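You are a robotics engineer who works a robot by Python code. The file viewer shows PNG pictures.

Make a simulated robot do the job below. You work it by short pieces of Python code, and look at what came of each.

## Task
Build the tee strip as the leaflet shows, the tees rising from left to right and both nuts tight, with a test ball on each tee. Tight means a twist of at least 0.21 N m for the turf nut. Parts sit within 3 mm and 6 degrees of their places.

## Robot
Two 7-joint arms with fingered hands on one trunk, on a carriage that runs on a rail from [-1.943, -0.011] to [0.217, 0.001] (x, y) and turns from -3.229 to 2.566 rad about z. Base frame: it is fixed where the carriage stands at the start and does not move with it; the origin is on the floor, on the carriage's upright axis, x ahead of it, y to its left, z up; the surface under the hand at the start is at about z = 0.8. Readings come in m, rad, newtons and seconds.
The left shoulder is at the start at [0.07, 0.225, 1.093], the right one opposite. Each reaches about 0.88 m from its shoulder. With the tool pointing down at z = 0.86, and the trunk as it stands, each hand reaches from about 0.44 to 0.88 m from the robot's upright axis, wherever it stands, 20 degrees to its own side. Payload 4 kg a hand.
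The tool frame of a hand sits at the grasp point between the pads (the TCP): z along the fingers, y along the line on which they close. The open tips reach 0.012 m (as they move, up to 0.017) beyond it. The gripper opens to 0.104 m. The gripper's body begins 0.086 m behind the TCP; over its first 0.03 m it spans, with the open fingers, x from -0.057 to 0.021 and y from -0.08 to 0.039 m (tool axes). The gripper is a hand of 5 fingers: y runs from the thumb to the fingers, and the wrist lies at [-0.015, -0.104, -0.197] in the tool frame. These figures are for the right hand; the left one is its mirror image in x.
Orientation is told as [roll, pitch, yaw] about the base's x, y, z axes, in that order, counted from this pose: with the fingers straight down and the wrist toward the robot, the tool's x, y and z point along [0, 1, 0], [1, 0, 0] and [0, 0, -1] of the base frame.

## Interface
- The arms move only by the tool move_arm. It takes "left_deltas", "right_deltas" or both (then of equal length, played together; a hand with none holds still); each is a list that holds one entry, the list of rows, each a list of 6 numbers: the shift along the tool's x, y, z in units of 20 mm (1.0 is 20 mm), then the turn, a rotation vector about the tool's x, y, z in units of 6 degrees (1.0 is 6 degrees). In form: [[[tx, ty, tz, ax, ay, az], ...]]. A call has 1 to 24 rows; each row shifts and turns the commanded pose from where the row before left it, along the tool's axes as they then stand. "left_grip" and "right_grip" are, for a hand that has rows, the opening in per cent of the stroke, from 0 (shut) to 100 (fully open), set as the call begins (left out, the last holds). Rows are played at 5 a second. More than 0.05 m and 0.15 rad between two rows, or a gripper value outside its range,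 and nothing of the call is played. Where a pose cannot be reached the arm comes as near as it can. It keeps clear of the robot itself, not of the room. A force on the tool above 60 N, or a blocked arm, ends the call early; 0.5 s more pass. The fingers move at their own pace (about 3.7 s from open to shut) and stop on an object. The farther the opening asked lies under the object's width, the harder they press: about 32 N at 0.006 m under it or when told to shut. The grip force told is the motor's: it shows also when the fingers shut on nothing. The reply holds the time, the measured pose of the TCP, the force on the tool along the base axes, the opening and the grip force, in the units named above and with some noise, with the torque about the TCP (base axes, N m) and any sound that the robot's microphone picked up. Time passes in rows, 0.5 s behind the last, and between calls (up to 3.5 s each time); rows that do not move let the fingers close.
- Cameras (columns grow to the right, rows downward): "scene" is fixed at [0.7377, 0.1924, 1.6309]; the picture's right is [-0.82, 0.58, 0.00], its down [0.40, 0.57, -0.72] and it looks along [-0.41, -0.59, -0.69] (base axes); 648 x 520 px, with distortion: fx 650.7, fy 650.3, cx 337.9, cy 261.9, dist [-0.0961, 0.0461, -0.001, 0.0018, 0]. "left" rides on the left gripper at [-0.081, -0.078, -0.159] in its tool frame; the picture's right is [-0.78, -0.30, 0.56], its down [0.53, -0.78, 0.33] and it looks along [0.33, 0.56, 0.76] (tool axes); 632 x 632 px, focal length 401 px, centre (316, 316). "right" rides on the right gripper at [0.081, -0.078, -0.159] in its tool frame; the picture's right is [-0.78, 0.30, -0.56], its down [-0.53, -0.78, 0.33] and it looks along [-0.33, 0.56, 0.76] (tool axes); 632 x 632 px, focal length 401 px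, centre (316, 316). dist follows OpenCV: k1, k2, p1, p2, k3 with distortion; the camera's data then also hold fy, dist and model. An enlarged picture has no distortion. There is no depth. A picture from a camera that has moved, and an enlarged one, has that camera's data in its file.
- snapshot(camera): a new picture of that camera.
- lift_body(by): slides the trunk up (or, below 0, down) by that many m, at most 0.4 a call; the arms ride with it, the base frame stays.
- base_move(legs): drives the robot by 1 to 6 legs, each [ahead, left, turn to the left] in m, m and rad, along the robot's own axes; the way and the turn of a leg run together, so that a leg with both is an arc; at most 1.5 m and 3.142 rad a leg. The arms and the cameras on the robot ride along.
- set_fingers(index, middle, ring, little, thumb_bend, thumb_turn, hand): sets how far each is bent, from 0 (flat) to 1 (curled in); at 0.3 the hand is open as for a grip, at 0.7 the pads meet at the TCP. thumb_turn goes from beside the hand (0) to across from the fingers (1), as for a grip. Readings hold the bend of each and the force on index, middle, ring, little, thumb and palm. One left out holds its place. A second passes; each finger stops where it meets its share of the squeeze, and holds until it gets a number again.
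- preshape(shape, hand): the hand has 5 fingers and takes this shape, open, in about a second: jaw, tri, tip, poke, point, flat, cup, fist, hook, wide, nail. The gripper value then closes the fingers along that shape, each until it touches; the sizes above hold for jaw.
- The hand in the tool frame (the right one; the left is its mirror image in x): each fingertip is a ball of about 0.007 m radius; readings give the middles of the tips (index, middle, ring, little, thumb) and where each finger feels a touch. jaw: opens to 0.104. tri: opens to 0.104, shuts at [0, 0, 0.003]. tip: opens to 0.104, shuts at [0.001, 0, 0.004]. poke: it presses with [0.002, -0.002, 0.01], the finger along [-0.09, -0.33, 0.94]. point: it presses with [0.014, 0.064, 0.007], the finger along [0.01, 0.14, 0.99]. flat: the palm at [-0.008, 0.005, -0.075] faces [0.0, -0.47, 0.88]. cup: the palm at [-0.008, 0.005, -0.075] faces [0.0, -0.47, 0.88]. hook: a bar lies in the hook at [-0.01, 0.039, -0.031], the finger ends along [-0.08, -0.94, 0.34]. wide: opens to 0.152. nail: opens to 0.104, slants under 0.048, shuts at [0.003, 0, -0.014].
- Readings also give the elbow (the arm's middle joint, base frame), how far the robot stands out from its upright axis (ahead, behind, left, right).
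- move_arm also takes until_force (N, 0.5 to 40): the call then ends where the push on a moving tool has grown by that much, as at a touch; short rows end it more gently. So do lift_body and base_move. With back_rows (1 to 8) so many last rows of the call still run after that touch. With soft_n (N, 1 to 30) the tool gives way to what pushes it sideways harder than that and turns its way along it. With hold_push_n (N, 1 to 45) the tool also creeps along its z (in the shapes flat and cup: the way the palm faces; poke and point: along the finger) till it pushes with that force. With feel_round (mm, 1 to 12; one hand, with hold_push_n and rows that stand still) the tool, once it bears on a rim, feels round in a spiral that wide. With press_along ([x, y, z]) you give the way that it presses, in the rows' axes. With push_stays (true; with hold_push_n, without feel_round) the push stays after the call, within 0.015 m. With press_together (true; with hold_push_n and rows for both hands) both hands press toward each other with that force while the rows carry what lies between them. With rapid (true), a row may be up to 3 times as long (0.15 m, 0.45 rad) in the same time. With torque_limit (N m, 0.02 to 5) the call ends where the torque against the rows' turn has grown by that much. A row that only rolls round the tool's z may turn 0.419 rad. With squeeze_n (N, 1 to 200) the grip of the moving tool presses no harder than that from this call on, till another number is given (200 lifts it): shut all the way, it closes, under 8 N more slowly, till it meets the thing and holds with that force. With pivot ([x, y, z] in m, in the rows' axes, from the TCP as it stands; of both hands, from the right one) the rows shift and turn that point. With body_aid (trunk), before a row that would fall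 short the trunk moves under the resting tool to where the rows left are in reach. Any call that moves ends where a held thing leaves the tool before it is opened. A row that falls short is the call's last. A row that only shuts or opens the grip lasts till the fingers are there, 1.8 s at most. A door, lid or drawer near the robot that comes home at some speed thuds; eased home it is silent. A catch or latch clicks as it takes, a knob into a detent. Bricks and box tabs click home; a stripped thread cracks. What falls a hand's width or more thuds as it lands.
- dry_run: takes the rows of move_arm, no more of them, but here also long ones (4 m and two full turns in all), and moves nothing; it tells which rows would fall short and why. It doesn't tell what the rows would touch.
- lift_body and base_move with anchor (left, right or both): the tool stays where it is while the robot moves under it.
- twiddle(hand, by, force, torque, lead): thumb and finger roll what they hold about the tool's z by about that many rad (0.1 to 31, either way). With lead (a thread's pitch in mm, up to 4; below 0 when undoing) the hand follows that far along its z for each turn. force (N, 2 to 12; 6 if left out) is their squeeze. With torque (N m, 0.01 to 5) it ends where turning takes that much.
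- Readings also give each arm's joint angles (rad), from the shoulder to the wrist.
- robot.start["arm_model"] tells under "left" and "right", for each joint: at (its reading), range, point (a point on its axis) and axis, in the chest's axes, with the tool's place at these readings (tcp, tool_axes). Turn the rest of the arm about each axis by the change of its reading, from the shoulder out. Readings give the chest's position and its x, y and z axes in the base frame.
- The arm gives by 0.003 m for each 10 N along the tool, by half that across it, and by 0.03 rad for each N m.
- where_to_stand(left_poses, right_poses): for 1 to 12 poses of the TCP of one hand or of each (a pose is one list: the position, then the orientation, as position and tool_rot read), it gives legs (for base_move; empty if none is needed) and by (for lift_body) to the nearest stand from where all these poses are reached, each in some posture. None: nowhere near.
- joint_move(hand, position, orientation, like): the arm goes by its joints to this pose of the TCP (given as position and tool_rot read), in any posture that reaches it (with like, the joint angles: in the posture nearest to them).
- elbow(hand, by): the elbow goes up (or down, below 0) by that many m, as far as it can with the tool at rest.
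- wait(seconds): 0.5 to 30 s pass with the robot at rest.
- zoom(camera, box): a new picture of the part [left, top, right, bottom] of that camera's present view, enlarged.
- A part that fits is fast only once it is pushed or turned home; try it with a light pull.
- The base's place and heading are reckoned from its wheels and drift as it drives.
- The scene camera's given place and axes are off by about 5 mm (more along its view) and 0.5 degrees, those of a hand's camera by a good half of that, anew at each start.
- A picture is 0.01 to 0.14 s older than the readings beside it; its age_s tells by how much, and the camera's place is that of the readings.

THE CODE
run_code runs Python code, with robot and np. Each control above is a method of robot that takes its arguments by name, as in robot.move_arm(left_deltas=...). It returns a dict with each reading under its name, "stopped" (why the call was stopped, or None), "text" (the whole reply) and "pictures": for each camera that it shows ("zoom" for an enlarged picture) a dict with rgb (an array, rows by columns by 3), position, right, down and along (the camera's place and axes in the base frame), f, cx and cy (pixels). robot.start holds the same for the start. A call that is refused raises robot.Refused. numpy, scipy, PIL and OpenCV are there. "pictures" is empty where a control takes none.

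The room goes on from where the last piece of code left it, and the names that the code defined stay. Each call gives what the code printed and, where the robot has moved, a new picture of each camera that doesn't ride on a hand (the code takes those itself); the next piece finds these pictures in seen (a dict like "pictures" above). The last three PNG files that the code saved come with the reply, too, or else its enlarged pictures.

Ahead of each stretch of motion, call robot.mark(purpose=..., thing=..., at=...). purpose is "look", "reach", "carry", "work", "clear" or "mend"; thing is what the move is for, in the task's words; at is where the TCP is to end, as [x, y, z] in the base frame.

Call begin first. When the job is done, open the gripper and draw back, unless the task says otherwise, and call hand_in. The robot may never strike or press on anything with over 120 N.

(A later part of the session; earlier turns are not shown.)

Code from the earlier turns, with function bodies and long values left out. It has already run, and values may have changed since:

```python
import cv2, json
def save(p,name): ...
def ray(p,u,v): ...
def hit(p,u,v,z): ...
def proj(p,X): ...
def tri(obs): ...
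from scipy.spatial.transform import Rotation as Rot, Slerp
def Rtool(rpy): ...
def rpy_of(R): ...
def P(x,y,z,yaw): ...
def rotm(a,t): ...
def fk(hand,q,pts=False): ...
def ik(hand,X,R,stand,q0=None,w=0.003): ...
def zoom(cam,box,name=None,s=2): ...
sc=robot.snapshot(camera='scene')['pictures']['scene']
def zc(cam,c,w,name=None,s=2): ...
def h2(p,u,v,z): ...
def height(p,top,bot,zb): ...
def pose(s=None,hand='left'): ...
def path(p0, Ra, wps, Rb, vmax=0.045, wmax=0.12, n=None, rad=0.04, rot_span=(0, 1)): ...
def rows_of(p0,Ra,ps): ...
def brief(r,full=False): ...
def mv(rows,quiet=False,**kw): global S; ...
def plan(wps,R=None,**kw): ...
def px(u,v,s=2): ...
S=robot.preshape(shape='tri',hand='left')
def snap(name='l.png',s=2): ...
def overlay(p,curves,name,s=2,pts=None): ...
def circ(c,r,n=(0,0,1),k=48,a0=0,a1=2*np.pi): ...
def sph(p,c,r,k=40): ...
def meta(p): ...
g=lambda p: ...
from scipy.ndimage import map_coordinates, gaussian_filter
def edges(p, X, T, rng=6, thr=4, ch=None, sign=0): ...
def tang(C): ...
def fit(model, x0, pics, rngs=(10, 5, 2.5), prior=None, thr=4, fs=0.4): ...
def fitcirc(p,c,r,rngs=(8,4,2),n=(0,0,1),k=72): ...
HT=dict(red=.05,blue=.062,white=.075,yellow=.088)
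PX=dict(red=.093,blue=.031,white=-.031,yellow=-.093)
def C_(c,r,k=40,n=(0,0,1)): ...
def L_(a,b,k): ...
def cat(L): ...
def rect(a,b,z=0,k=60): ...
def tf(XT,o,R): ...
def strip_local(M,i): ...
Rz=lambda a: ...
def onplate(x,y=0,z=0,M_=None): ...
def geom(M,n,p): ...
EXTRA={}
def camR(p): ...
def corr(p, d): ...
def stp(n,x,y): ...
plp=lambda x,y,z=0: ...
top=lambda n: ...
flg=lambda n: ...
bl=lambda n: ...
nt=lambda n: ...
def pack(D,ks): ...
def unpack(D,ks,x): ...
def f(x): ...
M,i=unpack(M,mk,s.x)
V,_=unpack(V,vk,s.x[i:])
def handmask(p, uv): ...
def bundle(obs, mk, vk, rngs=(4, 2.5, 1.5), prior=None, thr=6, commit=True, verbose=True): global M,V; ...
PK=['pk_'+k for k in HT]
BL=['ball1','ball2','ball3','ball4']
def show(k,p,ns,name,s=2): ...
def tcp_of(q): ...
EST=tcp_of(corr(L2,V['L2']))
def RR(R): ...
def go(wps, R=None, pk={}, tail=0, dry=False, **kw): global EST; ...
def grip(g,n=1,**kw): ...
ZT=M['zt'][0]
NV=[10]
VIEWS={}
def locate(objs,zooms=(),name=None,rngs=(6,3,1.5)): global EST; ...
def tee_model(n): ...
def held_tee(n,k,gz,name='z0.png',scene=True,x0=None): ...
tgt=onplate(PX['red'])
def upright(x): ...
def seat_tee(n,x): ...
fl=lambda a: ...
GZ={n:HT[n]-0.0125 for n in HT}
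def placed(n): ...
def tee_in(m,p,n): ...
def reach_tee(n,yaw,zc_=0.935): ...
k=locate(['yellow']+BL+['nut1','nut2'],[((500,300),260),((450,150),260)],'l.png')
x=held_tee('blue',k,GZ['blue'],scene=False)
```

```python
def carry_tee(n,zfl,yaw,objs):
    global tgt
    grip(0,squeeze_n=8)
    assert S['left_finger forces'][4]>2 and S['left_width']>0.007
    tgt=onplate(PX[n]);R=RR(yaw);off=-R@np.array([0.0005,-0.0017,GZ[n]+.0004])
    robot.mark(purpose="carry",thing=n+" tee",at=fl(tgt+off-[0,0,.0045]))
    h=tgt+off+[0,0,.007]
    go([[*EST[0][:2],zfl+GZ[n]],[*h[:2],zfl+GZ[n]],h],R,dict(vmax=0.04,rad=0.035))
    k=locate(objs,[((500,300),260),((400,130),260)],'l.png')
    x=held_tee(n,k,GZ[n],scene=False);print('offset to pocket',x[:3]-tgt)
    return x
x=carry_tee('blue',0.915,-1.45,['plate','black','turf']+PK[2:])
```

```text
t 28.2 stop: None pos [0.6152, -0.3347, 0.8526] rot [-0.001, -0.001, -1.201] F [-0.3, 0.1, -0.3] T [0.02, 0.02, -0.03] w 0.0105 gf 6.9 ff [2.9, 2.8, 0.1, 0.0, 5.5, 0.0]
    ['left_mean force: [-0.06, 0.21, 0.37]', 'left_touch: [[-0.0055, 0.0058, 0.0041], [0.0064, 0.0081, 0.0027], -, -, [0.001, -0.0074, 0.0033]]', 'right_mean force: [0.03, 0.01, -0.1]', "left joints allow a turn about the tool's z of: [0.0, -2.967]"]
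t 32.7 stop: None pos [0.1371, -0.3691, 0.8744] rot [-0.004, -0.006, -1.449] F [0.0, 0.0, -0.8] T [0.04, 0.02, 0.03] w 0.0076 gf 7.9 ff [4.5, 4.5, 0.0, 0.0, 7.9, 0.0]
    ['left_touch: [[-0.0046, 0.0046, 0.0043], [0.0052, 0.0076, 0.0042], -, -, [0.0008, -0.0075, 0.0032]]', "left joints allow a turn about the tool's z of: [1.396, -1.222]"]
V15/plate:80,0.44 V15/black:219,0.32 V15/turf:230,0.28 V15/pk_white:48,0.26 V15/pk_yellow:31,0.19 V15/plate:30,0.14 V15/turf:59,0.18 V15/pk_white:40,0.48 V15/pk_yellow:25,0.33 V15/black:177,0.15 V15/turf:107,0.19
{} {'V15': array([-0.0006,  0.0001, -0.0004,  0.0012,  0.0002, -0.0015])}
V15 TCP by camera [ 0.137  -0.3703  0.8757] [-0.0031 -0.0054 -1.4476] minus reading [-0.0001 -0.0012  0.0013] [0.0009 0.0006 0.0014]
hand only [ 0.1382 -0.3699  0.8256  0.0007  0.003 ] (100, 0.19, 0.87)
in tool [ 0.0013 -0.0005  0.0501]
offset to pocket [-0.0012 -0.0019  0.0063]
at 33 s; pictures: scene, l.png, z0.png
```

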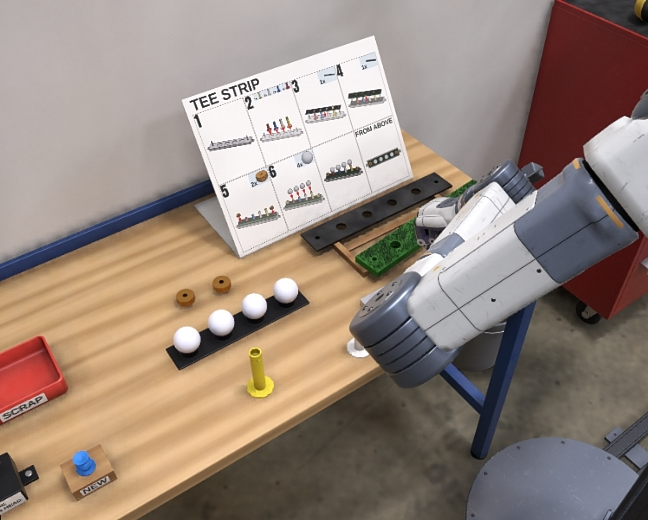

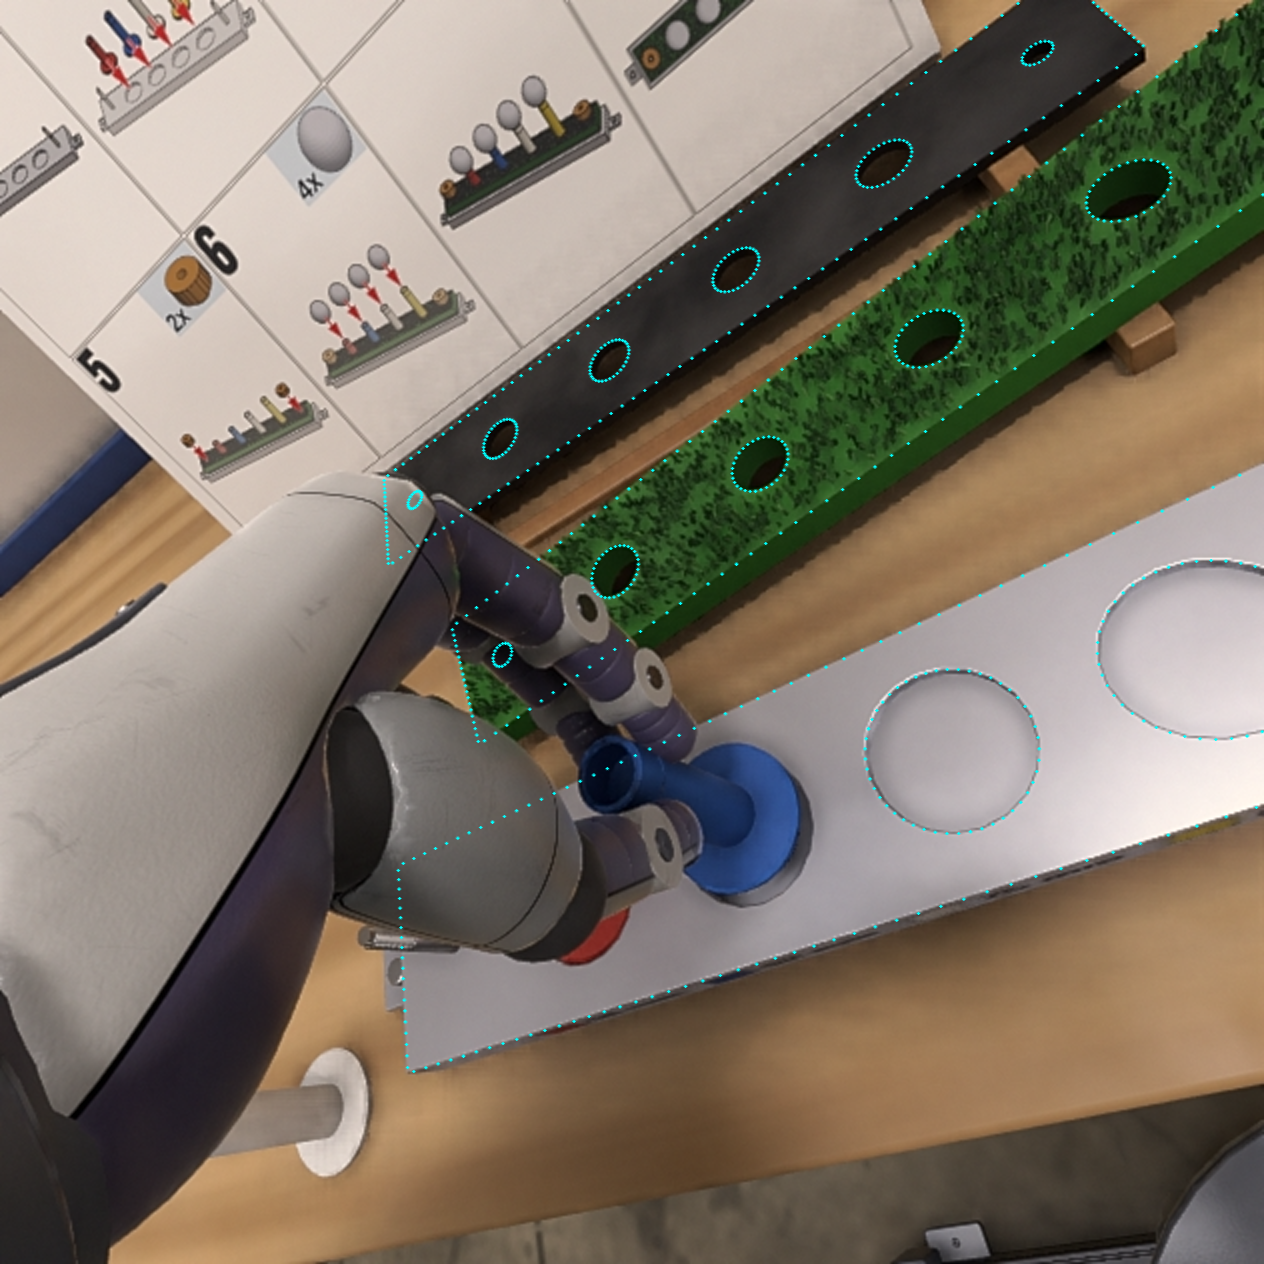

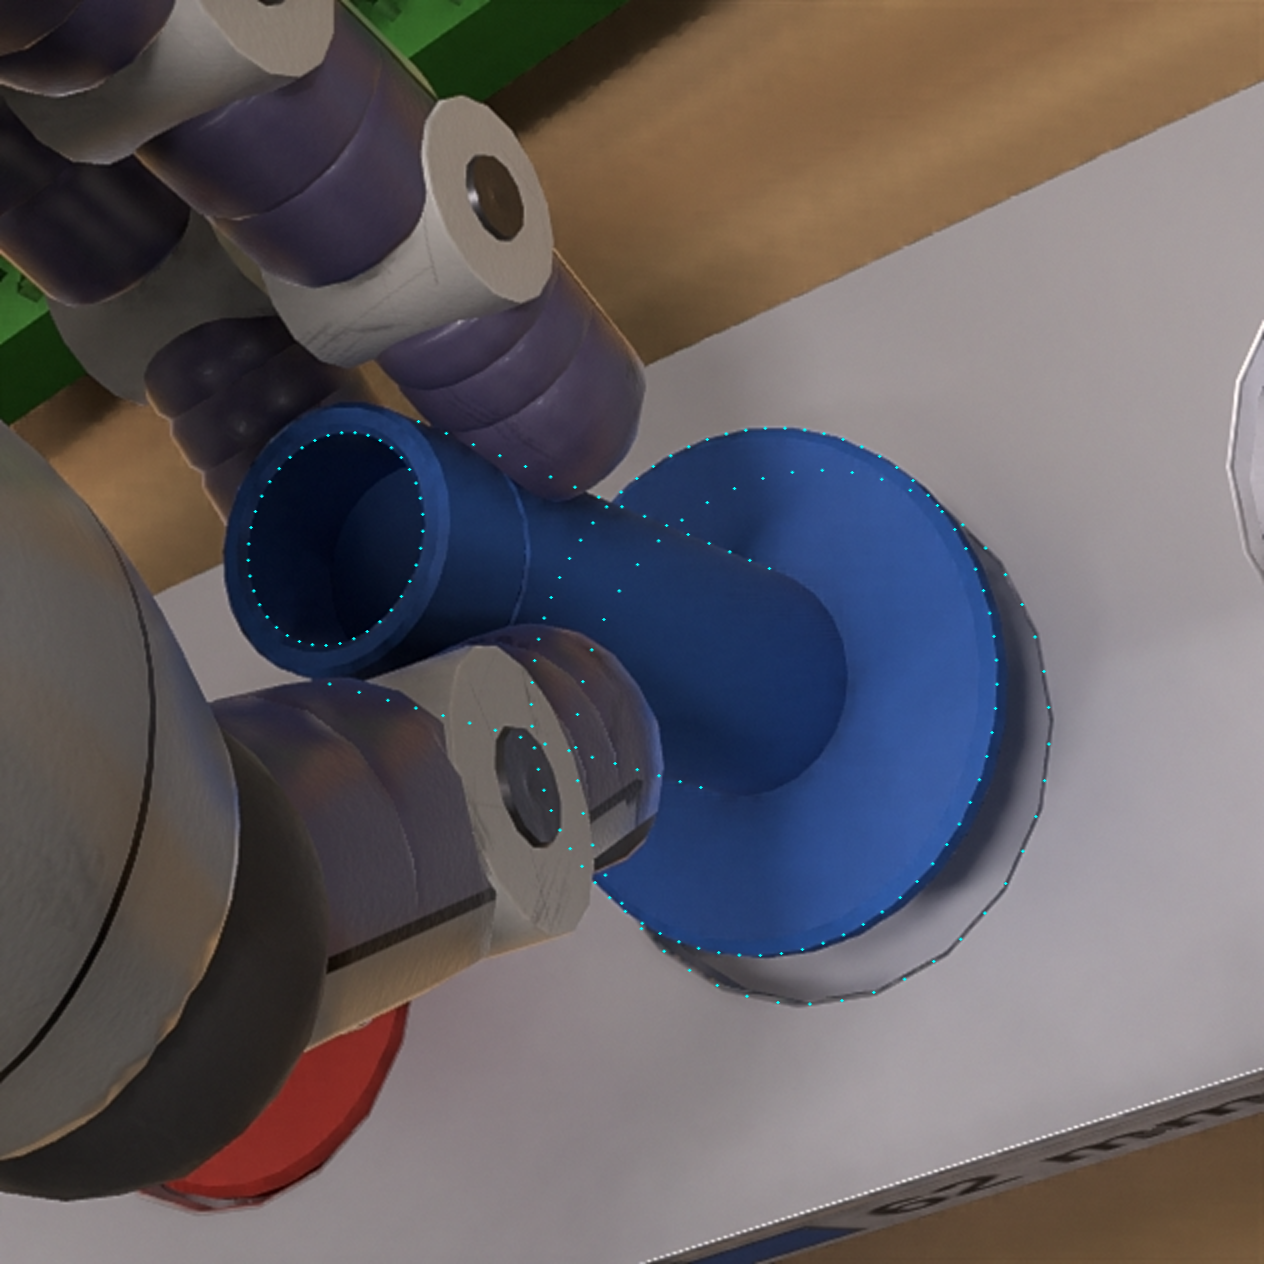

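```python
seat_tee('blue',x)
k=locate(['plate','black','turf']+PK[2:],[((500,300),260),((400,130),260)])
x=held_tee('blue',k,GZ['blue'],scene=False);print('offset to pocket',x[:3]-tgt)
```

```text
t 34.2 stop: stopped in row 5 (left hand): the force on the tool changed by as much as was asked; the commanded pose now lies on the row's line, as far along as the tool got pos [0.1402, -0.3688, 0.8681] rot [0.003, 0.0, -1.449] F [-0.6, 0.2, 1.4] T [0.0, -0.01, 0.0] w 0.008 gf 8.2 ff [4.6, 4.7, 0.0, 0.0, 8.2, 0.0]
    ['left_touch: [[-0.0044, 0.0049, 0.0041], [0.0061, 0.0078, 0.0039], -, -, [0.0011, -0.0075, 0.0038]]', "left joints allow a turn about the tool's z of: [1.396, -1.047]", "stopped in row 5 (left hand): the force on the tool changed by as much as was asked; the commanded pose now lies on the row's line, as far along as the tool got"]
  (estimate reset to reading)
V16/plate:79,0.43 V16/black:203,0.32 V16/turf:225,0.30 V16/pk_white:48,0.28 V16/pk_yellow:30,0.21 V16/plate:31,0.18 V16/turf:38,0.19 V16/pk_white:39,0.58 V16/pk_yellow:25,0.46 V16/black:163,0.15 V16/turf:111,0.22
{} {'V16': array([ 0.0014, -0.    , -0.0011,  0.0013,  0.    , -0.0007])}
V16 TCP by camera [ 0.1393 -0.369   0.868 ] [ 0.0027  0.0011 -1.4475] minus reading [-0.0009 -0.0002 -0.0001] [-0.0003  0.0011  0.0015]
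hand only [ 0.1357 -0.3655  0.8233  0.0256 -0.0075] (87, 0.42, 0.78)
in tool [-0.0033 -0.0039  0.0447]
offset to pocket [-0.0037  0.0026  0.0041]
at 34 s; pictures: scene, z0.png
```

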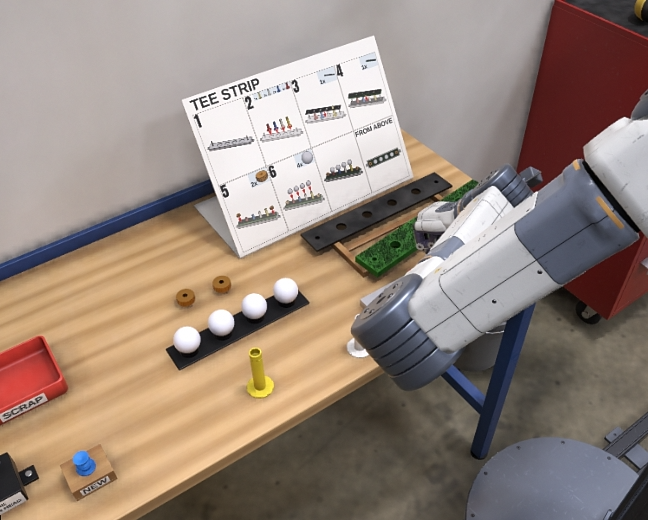

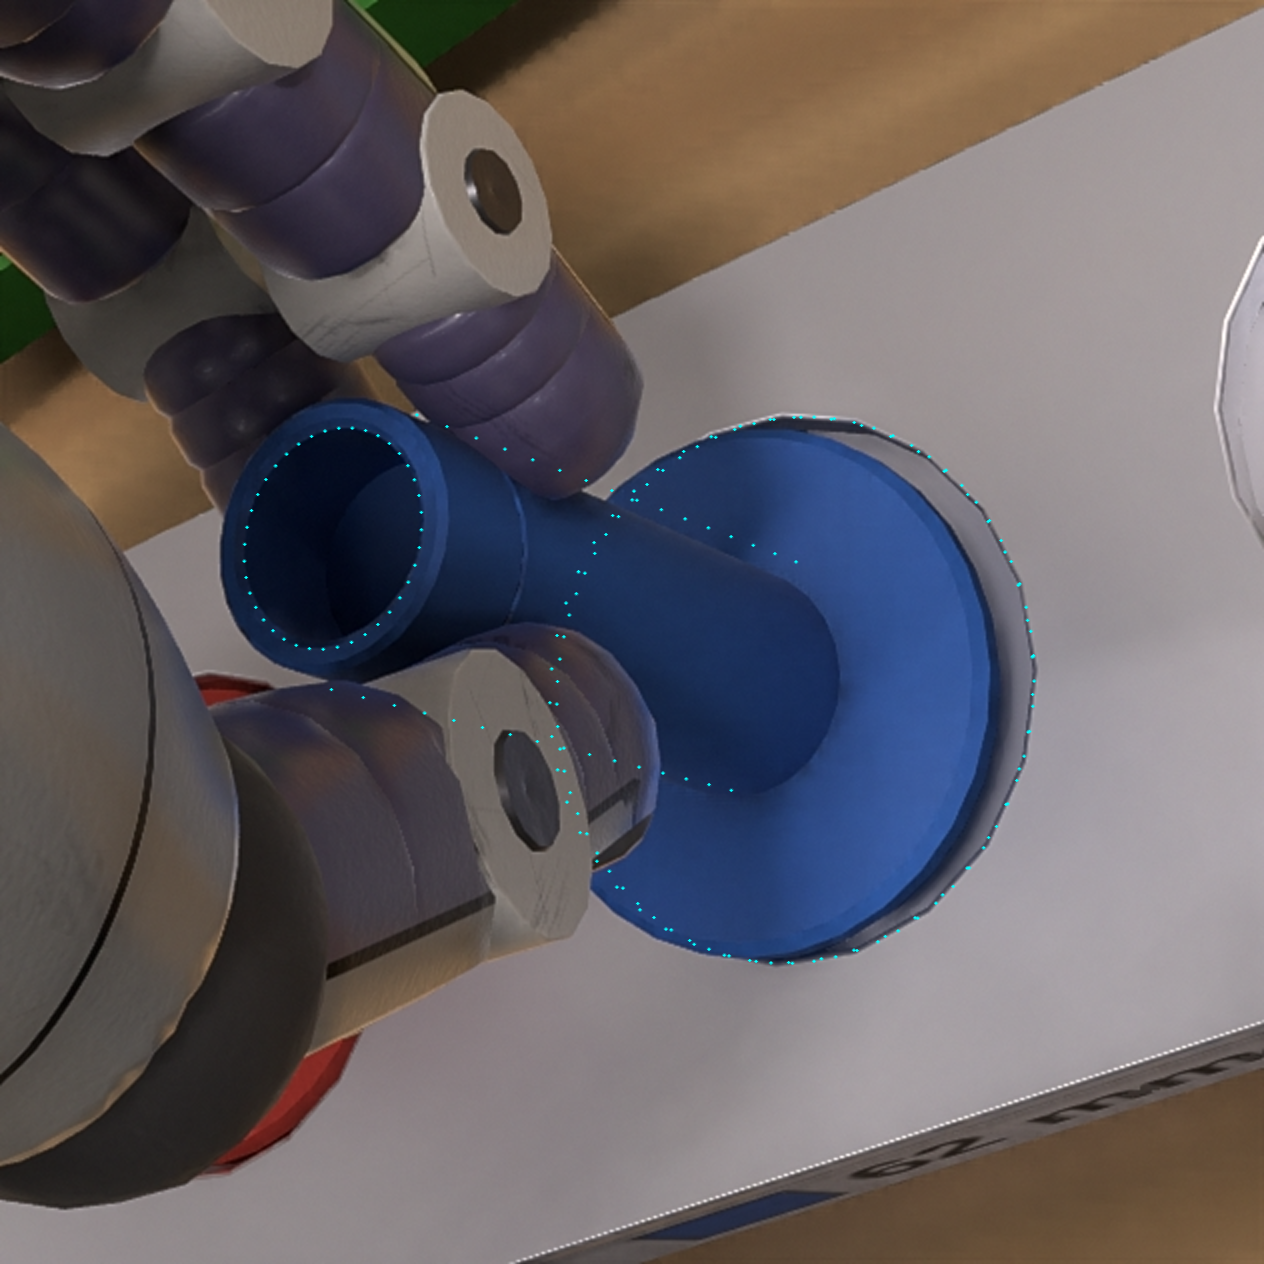

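```python
b=EST[0]+EST[1]@np.array([0.0016,-0.0005,0.0497])
pic=corr(zc('left',(345,395),170),V[k]);m=tee_model('blue')
x,E,q=fit(m,[*b,0,0],[pic],(5,3,2),thr=6);print(x,q,x[:3]-tgt)
overlay(pic,[m(x,pic)[0]],'z0.png')
```

```text
[ 0.1413 -0.368   0.8184 -0.0166 -0.0072] (102, 0.18, 0.86) [ 0.0019  0.0001 -0.0008]
at 34 s; pictures: z0.png
```

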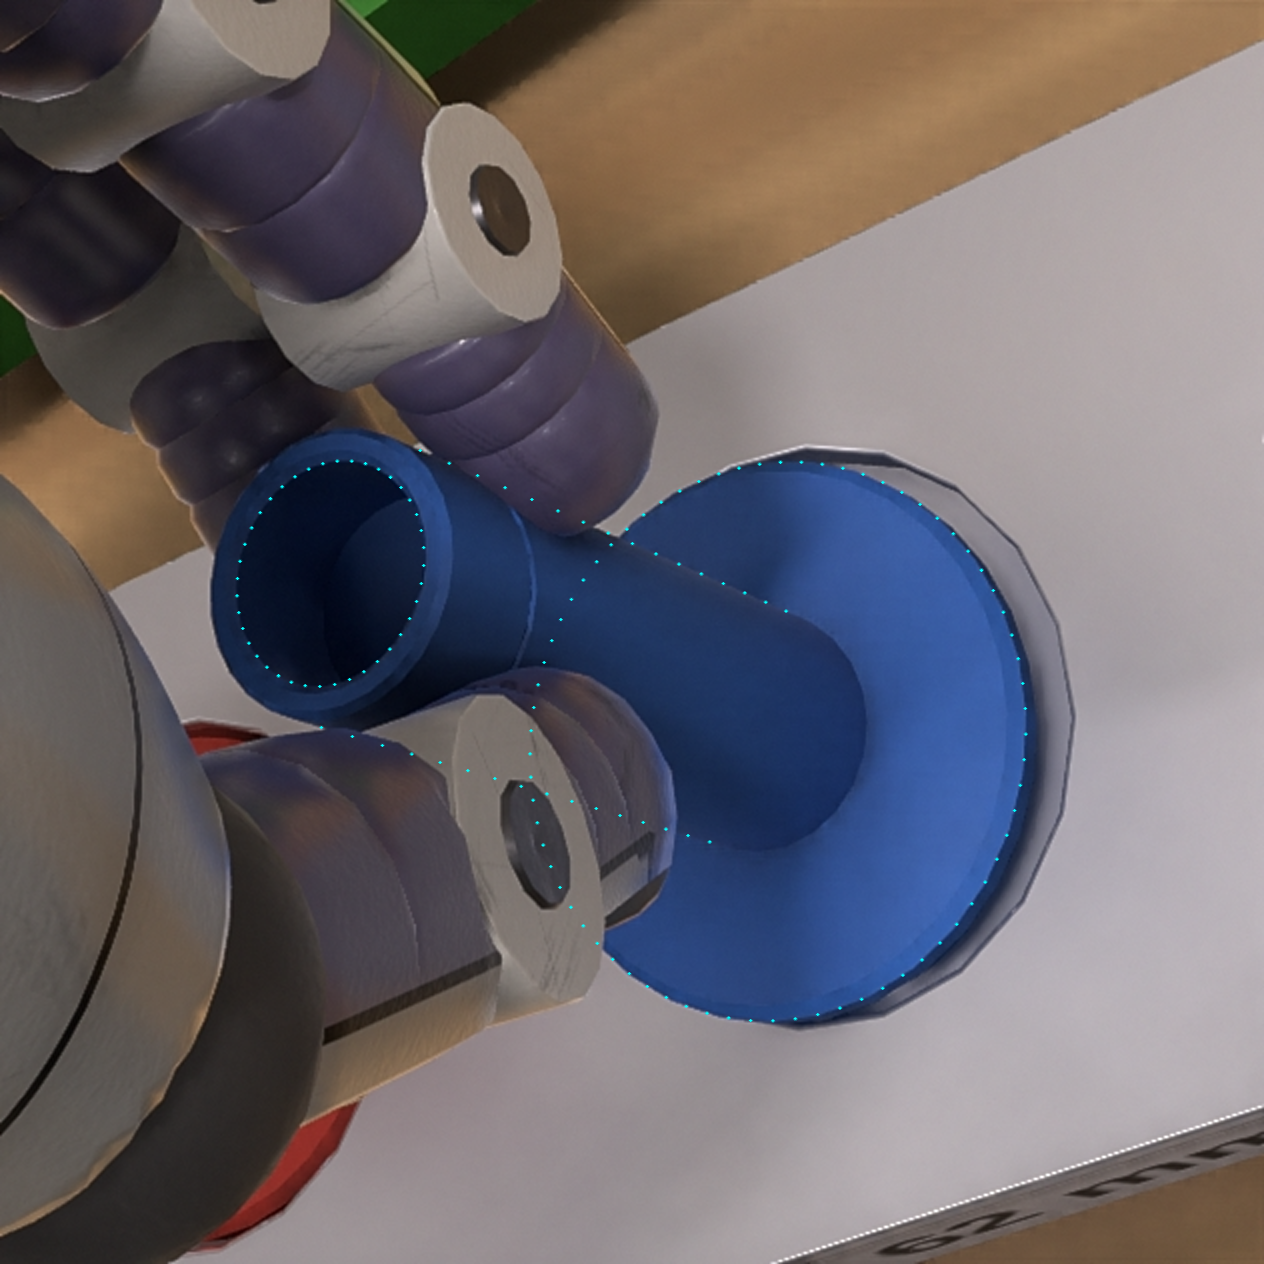

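```python
p=EST[0]
go([p+[-.0017,0,.0008],p+[-.0017,0,-.0045]],None,dict(n=5,rad=0.0005),until_force=3)
k=locate(['plate','black','turf']+PK[2:],[((500,300),260),((400,130),260)])
def refit_tee(n,k,intool,rngs=(6,3,2)):
    b=EST[0]+EST[1]@np.array(intool)
    pic=corr(zc('left',proj(corr(VIEWS[k][0][0][1],V[k]),b+[0,0,HT[n]*.45]),130+HT[n]*800),V[k]);m=tee_model(n)
    x,E,q=fit(m,[*b,0,0],[pic],rngs,thr=6);print(x,q,'offset',x[:3]-onplate(PX[n]),'in tool',EST[1].T@(x[:3]-EST[0]))
    overlay(pic,[m(x,pic)[0]],'z0.png');return x
x=refit_tee('blue',k,[0.0016,-0.0005,0.0497])
```

```text
t 35.7 stop: stopped in row 5 (left hand): the force on the tool changed by as much as was asked; the commanded pose now lies on the row's line, as far along as the tool got pos [0.1359, -0.369, 0.8654] rot [0.005, 0.0, -1.449] F [0.0, -0.5, 0.6] T [-0.04, 0.0, -0.01] w 0.0086 gf 8.4 ff [4.4, 5.8, 0.1, 0.0, 8.0, 0.0]
    ['left_touch: [[-0.0042, 0.0057, 0.0042], [0.0072, 0.0091, 0.0037], -, -, [0.0014, -0.0076, 0.003]]', "left joints allow a turn about the tool's z of: [1.396, -1.047]", "stopped in row 5 (left hand): the force on the tool changed by as much as was asked; the commanded pose now lies on the row's line, as far along as the tool got"]
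  (estimate reset to reading)
V17/plate:80,0.44 V17/black:204,0.31 V17/turf:224,0.29 V17/pk_white:48,0.25 V17/pk_yellow:31,0.24 V17/plate:32,0.17 V17/turf:34,0.21 V17/pk_white:43,0.62 V17/pk_yellow:26,0.55 V17/black:165,0.14 V17/turf:111,0.24
{} {'V17': array([ 0.0009,  0.0009, -0.0005,  0.0018, -0.0006,  0.0004])}
V17 TCP by camera [ 0.1371 -0.3689  0.867 ] [ 0.0032  0.0009 -1.4473] minus reading [0.0012 0.0001 0.0016] [-0.0018  0.0009  0.0017]
[ 0.1366 -0.3663  0.8214 -0.0187  0.0004] (81, 0.34, 0.81) offset [-0.0027  0.0018  0.0022] in tool [-0.0003 -0.0026  0.0456]
at 36 s; pictures: scene, z0.png
```

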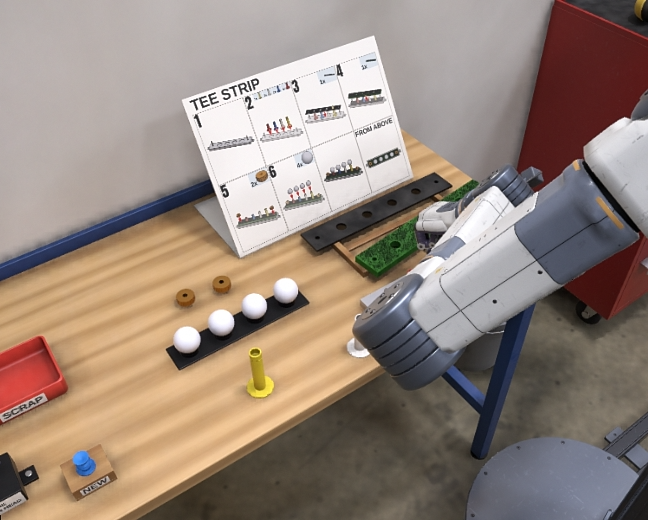

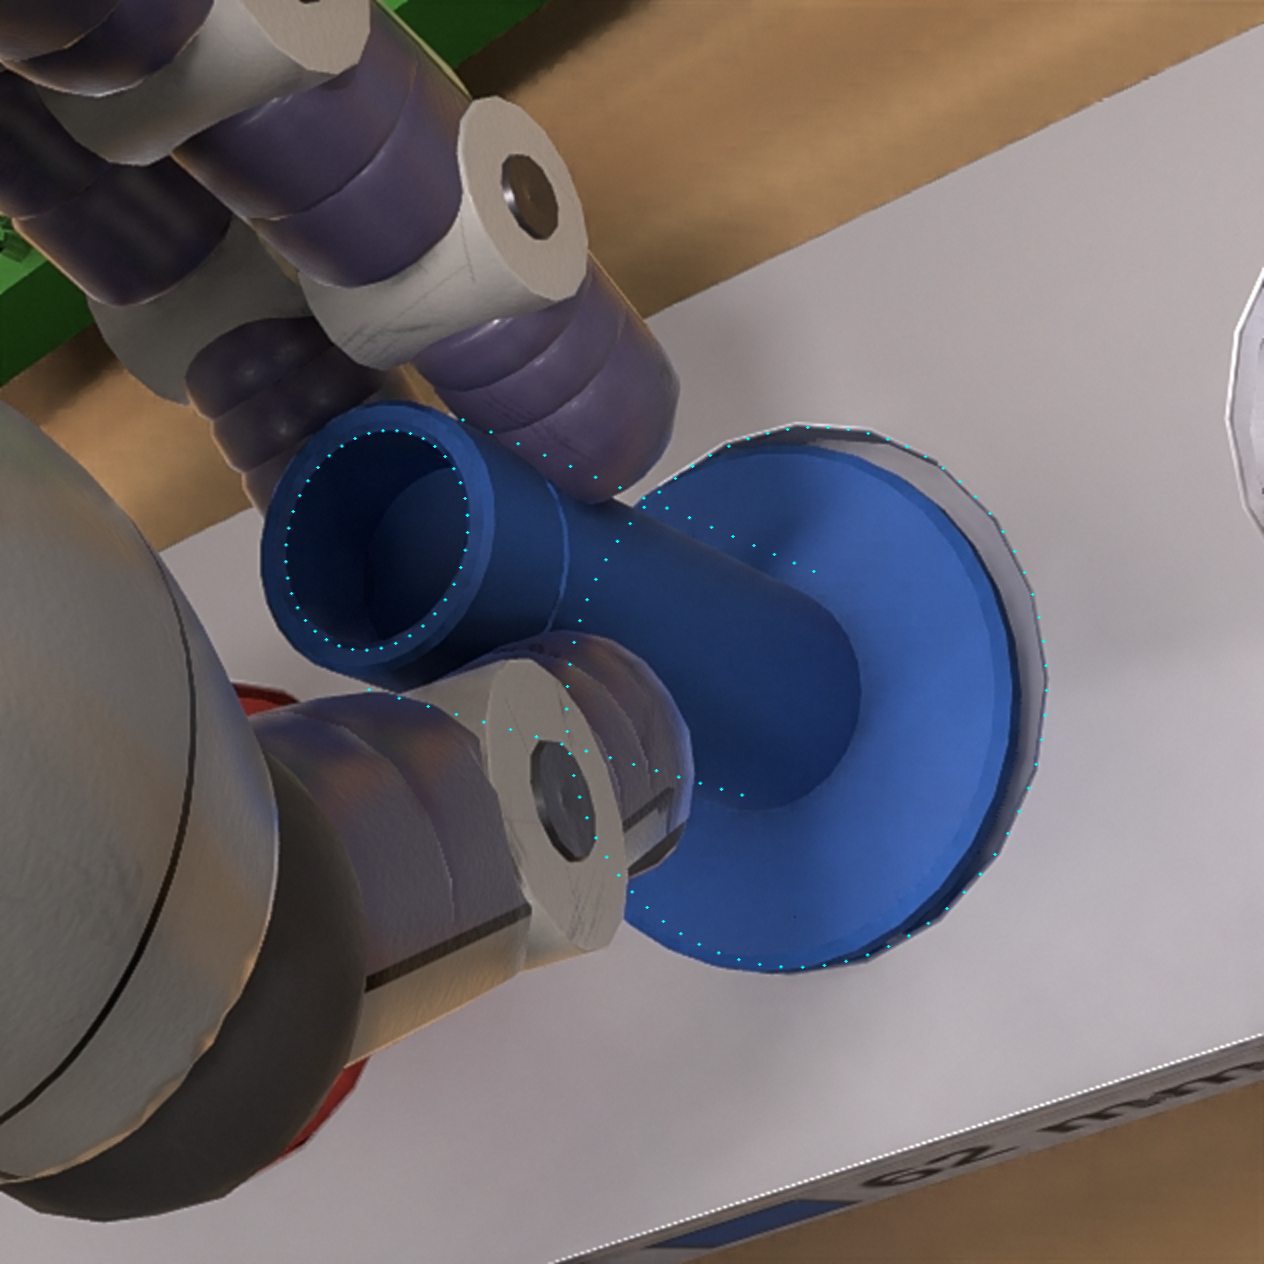

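```python
def fit_tee(n,k,intool,name='z0.png'):
    b=EST[0]+EST[1]@np.array(intool)
    pic=corr(zc('left',proj(corr(VIEWS[k][0][0][1],V[k]),b+[0,0,HT[n]*.45]),130+HT[n]*800),V[k]);m=tee_model(n)
    best=None
    for dx,dy in [(0,0),(.002,0),(-.002,0),(0,.002),(0,-.002),(.004,0),(.002,.002),(.002,-.002)]:
        x,E,q=fit(m,[*(b+[dx,dy,0]),-dx/intool[2],-dy/intool[2]],[pic],(7,4,2),thr=6,prior=lambda y:[(y[2]-b[2])/0.002])
        sc_=q[0]*q[2]
        if best is None or sc_>best[0]: best=(sc_,x,q)
    _,x,q=best
    print(x,q,'offset',x[:3]-onplate(PX[n]),'in tool',EST[1].T@(x[:3]-EST[0]))
    overlay(pic,[m(x,pic)[0]],name);return x
x=fit_tee('blue',k,[0.0016,-0.0005,0.0497])
robot.mark(purpose="mend",thing="blue tee",at=fl(tgt+[0,0,.0455]))
go([EST[0]+[0,0,.0045]],None,dict(n=2))
k=locate(['plate','black','turf']+PK[2:],[((500,300),260),((400,130),260)])
x=fit_tee('blue',k,[0.0026,-0.0005,0.0497])
```

```text
[ 0.1413 -0.3676  0.8177 -0.0564 -0.0103] (104, 0.23, 0.84) offset [ 0.0019  0.0005 -0.0015] in tool [ 0.0042 -0.0007  0.0493]
t 37.2 stop: None pos [0.1388, -0.3666, 0.8704] rot [0.003, 0.0, -1.449] F [-1.0, -0.1, -0.5] T [0.01, 0.0, -0.02] w 0.0078 gf 5.5 ff [3.1, 3.9, 0.0, 0.1, 5.6, 0.0]
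    ['left_touch: [[-0.0051, 0.0062, 0.0038], [0.0058, 0.0078, 0.0027], -, -, [0.0012, -0.0073, 0.003]]', "left joints allow a turn about the tool's z of: [1.396, -1.222]"]
V18/plate:81,0.49 V18/black:208,0.31 V18/turf:231,0.28 V18/pk_white:48,0.23 V18/pk_yellow:31,0.19 V18/plate:32,0.11 V18/turf:45,0.19 V18/pk_white:42,0.59 V18/pk_yellow:27,0.43 V18/black:171,0.15 V18/turf:110,0.23
{} {'V18': array([-0.001 ,  0.    , -0.001 ,  0.0017, -0.0018,  0.0008])}
V18 TCP by camera [ 0.1376 -0.368   0.8714] [ 0.0029  0.0008 -1.4475] minus reading [-0.0012 -0.0014  0.001 ] [-0.0001  0.0008  0.0015]
[ 0.1421 -0.3668  0.8217 -0.0558 -0.0098] (83, 0.35, 0.86) offset [0.0028 0.0012 0.0024] in tool [ 0.0045 -0.0006  0.0498]
at 37 s; pictures: scene, z0.png
```

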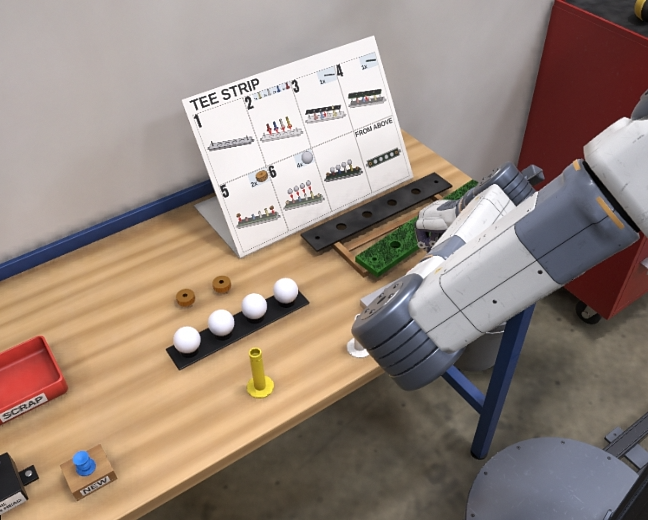

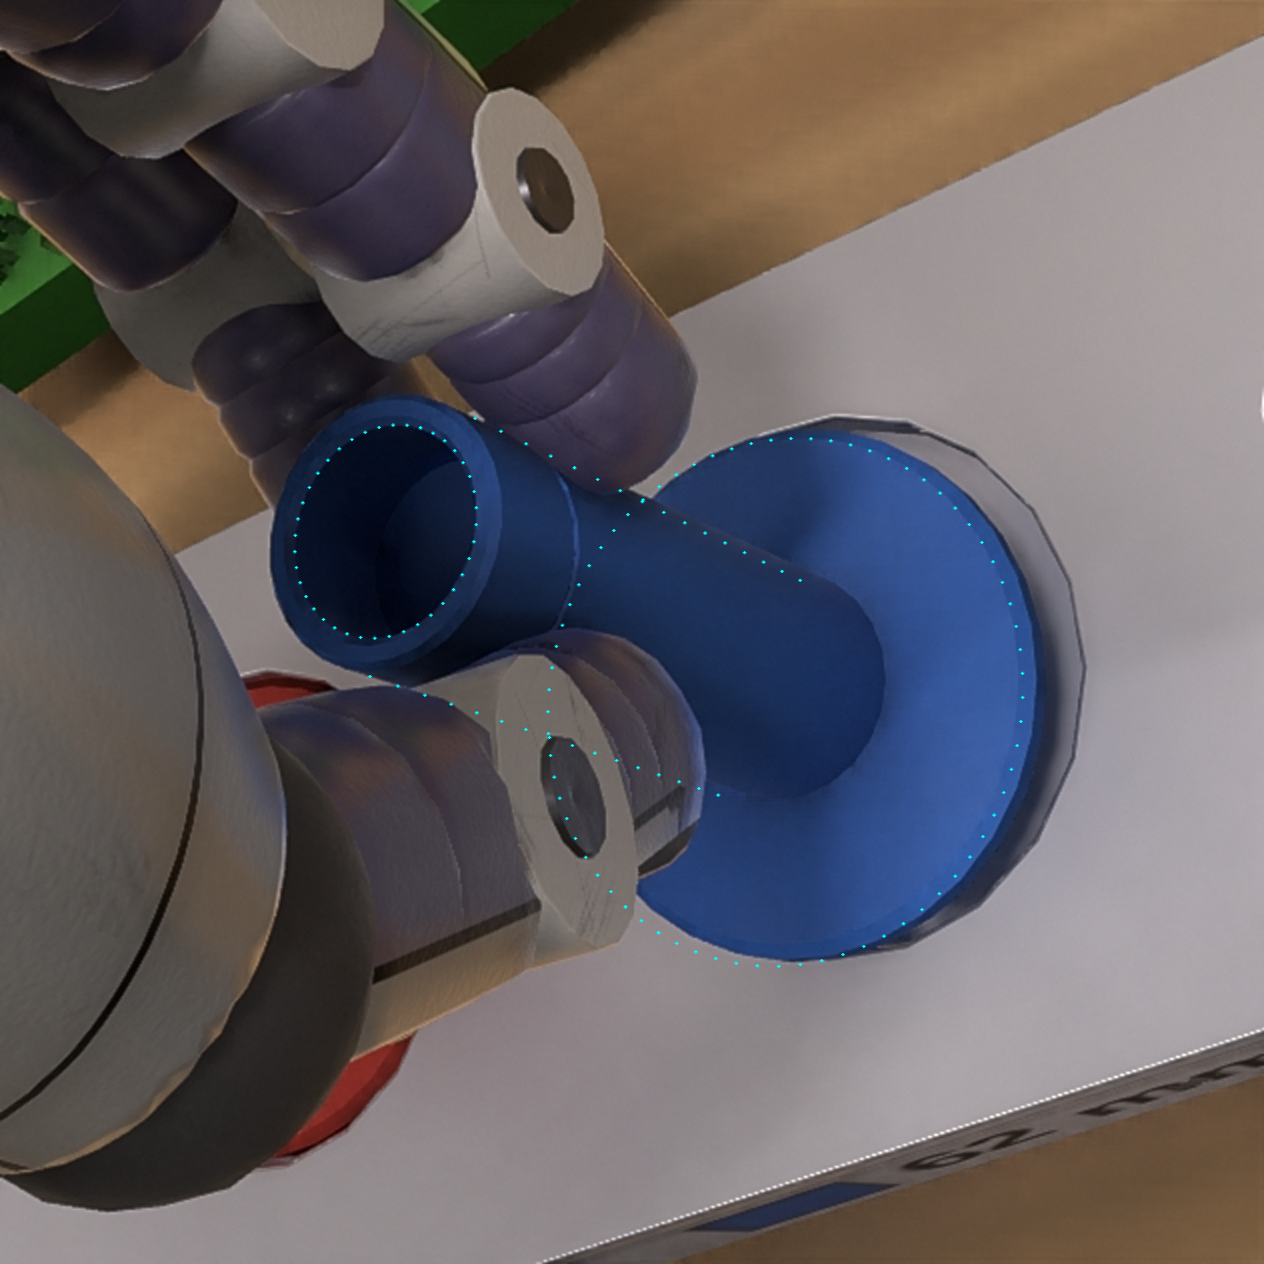

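```python
from scipy.optimize import minimize
def gradfield(p,sg):
    key='_g%g'%sg
    if key not in p:
        im=np.log(p['rgb'].astype(np.float32)+25)
        p[key]=(gaussian_filter(im,(sg,sg,0),order=(0,1,0))*sg,gaussian_filter(im,(sg,sg,0),order=(1,0,0))*sg)
    return p[key]
def escore(p,X,T,sg,sat=0.05):
    gx,gy=gradfield(p,sg);uv=proj(p,X);t=proj(p,X+T*1e-4)-uv;t/=np.linalg.norm(t,axis=1)[:,None]
    mx=uv[:,0].astype(np.float32)[None];my=uv[:,1].astype(np.float32)[None]
    a=cv2.remap(gx,mx,my,cv2.INTER_LINEAR)[0];b=cv2.remap(gy,mx,my,cv2.INTER_LINEAR)[0]
    gn=np.linalg.norm(a*t[:,1:2]-b*t[:,0:1],axis=1);gt=np.linalg.norm(a*t[:,0:1]+b*t[:,1:2],axis=1)
    return np.tanh(np.maximum(gn-2*gt,0)/sat).sum()
def tee_vis(n,x,p):
    X,T=tee_model(n)(x,p);uv=proj(p,X)
    a=np.array([x[3],x[4],1.]);b=np.array(x[:3])
    hull=cv2.convexHull(proj(p,np.r_[circ(b+a*.003,.0115,a),circ(b+a*HT[n],.0115,a)]).astype(np.float32))
    vis=np.ones(len(X),bool)
    for i in range(40,112): vis[i]=cv2.pointPolygonTest(hull,(float(uv[i,0]),float(uv[i,1])),False)<0
    tips=np.array(S['left_fingertips'])@EST[1].T+EST[0]
    th=cv2.convexHull(proj(p,np.r_[sph(p,tips[4],.009),sph(p,tips[4]+EST[1]@[0,-.012,-.035],.012)]).astype(np.float32))
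    for i in range(40,len(X)): vis[i]&=cv2.pointPolygonTest(th,(float(uv[i,0]),float(uv[i,1])),False)<0
    return vis
def fit_tee(n,k,intool,name='z0.png',verbose=False):
    b=EST[0]+EST[1]@np.array(intool)
    pic=corr(zc('left',proj(corr(VIEWS[k][0][0][1],V[k]),b+[0,0,HT[n]*.45]),130+HT[n]*800),V[k]);m0=tee_model(n)
    g=EST[0]+EST[1]@np.array([0.0005,-0.001,0.003]);a=(g-b)/(g-b)[2]
    vis=tee_vis(n,[*b,a[0],a[1]],pic)
    m=lambda x,p:tuple(z[vis] for z in m0(x,p))
    # coarse search of the top ring and of the flange, each on its own
    X,T=m0([*b,a[0],a[1]],pic);gr=np.arange(-.004,.00401,.00025);cand=[]
    for sl in (np.arange(40),np.arange(40,112)[vis[40:112]]):
        sco=np.array([[escore(pic,X[sl]+[dx,dy,0],T[sl],1.5,.15) for dy in gr] for dx in gr])
        from scipy.ndimage import maximum_filter
        ii=np.argwhere(sco==maximum_filter(sco,5));ii=sorted(ii,key=lambda i:-sco[tuple(i)])[:3]
        cand.append([np.array([gr[i],gr[j],0]) for i,j in ii])
    res=[]
    for dt in cand[0][:2]:
        for df in cand[1]:
            aa=a[:2]+(dt-df)[:2]/HT[n]
            x,E,q=fit(m,[*(b+df),*aa],[pic],(4,3,2),thr=5)
            res.append((escore(pic,*m(x,pic),0.8),x,q))
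    res.sort(key=lambda r:-r[0])
    if verbose:
        for r in res: print(r)
    _,x,q=res[0]
    print(x,q,'of',vis.sum(),'offset',x[:3]-onplate(PX[n]),'in tool',EST[1].T@(x[:3]-EST[0]))
    overlay(pic,[m(x,pic)[0]],name);return x
x=fit_tee('blue',k,[0.0026,-0.0005,0.0497],verbose=True)
```

```text
(np.float64(96.49109650411224), array([ 0.1407, -0.367 ,  0.8215, -0.0305, -0.0073]), (91, 0.17, 0.88))
(np.float64(96.47970870693037), array([ 0.1407, -0.367 ,  0.8215, -0.0305, -0.0073]), (92, 0.17, 0.86))
(np.float64(67.8723559827525), array([ 0.1352, -0.3651,  0.8246,  0.0295, -0.0142]), (76, 0.46, 0.75))
(np.float64(66.29478062469653), array([ 0.1404, -0.3669,  0.8217,  0.0018,  0.0108]), (66, 0.64, 0.68))
(np.float64(57.64145356455382), array([ 0.1396, -0.3664,  0.8227,  0.0013,  0.0121]), (55, 0.75, 0.65))
(np.float64(53.58257991864305), array([ 0.1354, -0.3657,  0.8227,  0.0705,  0.0009]), (59, 0.63, 0.63))
[ 0.1407 -0.367   0.8215 -0.0305 -0.0073] (91, 0.17, 0.88) of 107 offset [0.0013 0.0011 0.0023] in tool [ 0.003  -0.0006  0.0499]
at 37 s; pictures: z0.png
```

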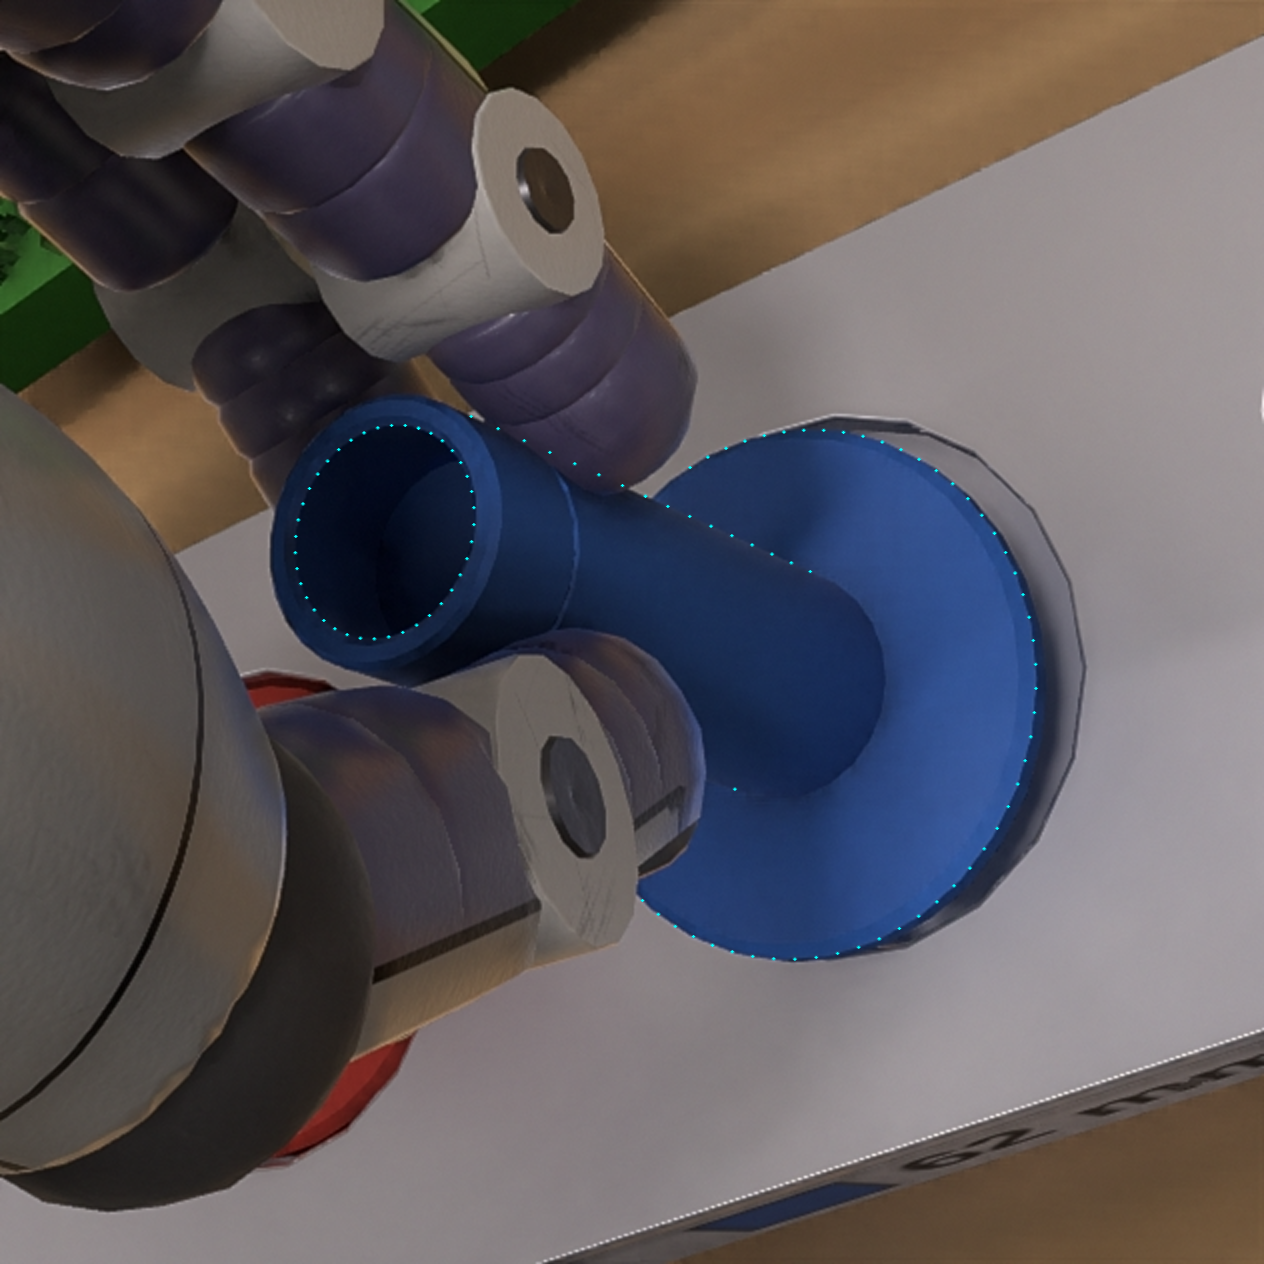

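```python
p=EST[0]
go([p+[-.0013,-.0004,0],p+[-.0013,-.0004,-.0075]],None,dict(n=6,rad=0.0005),until_force=3)
k=locate(['plate','black','turf']+PK[2:],[((500,300),260),((400,130),260)])
x=fit_tee('blue',k,[0.0026,-0.0005,0.0497])
```

```text
t 38.9 stop: stopped in row 6 (left hand): the force on the tool changed by as much as was asked; the commanded pose now lies on the row's line, as far along as the tool got pos [0.1371, -0.3698, 0.8688] rot [0.003, 0.0, -1.449] F [0.1, -0.5, 1.1] T [0.04, 0.02, -0.01] w 0.0079 gf 6.3 ff [4.7, 4.8, 0.0, 0.1, 6.7, 0.0]
    ['left_touch: [[-0.0052, 0.0062, 0.0042], [0.0063, 0.0091, 0.0029], -, -, [0.0004, -0.0082, 0.0028]]', "left joints allow a turn about the tool's z of: [1.396, -1.047]", "stopped in row 6 (left hand): the force on the tool changed by as much as was asked; the commanded pose now lies on the row's line, as far along as the tool got"]
  (estimate reset to reading)
V19/plate:81,0.45 V19/black:209,0.33 V19/turf:222,0.28 V19/pk_white:48,0.26 V19/pk_yellow:32,0.17 V19/plate:31,0.19 V19/turf:38,0.21 V19/pk_white:40,0.66 V19/pk_yellow:27,0.61 V19/black:159,0.14 V19/turf:111,0.22
{} {'V19': array([-0.0002,  0.0001, -0.0011,  0.0011,  0.0006,  0.0011])}
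V19 TCP by camera [ 0.1363 -0.3687  0.8677] [ 0.0031  0.0012 -1.4473] minus reading [-0.0008  0.0011 -0.0011] [0.0001 0.0012 0.0017]
[ 0.1396 -0.3667  0.8182 -0.0359 -0.0361] (90, 0.2, 0.9) of 109 offset [ 0.0003  0.0014 -0.0011] in tool [ 0.0034 -0.0016  0.0496]
at 39 s; pictures: scene, z0.png
```

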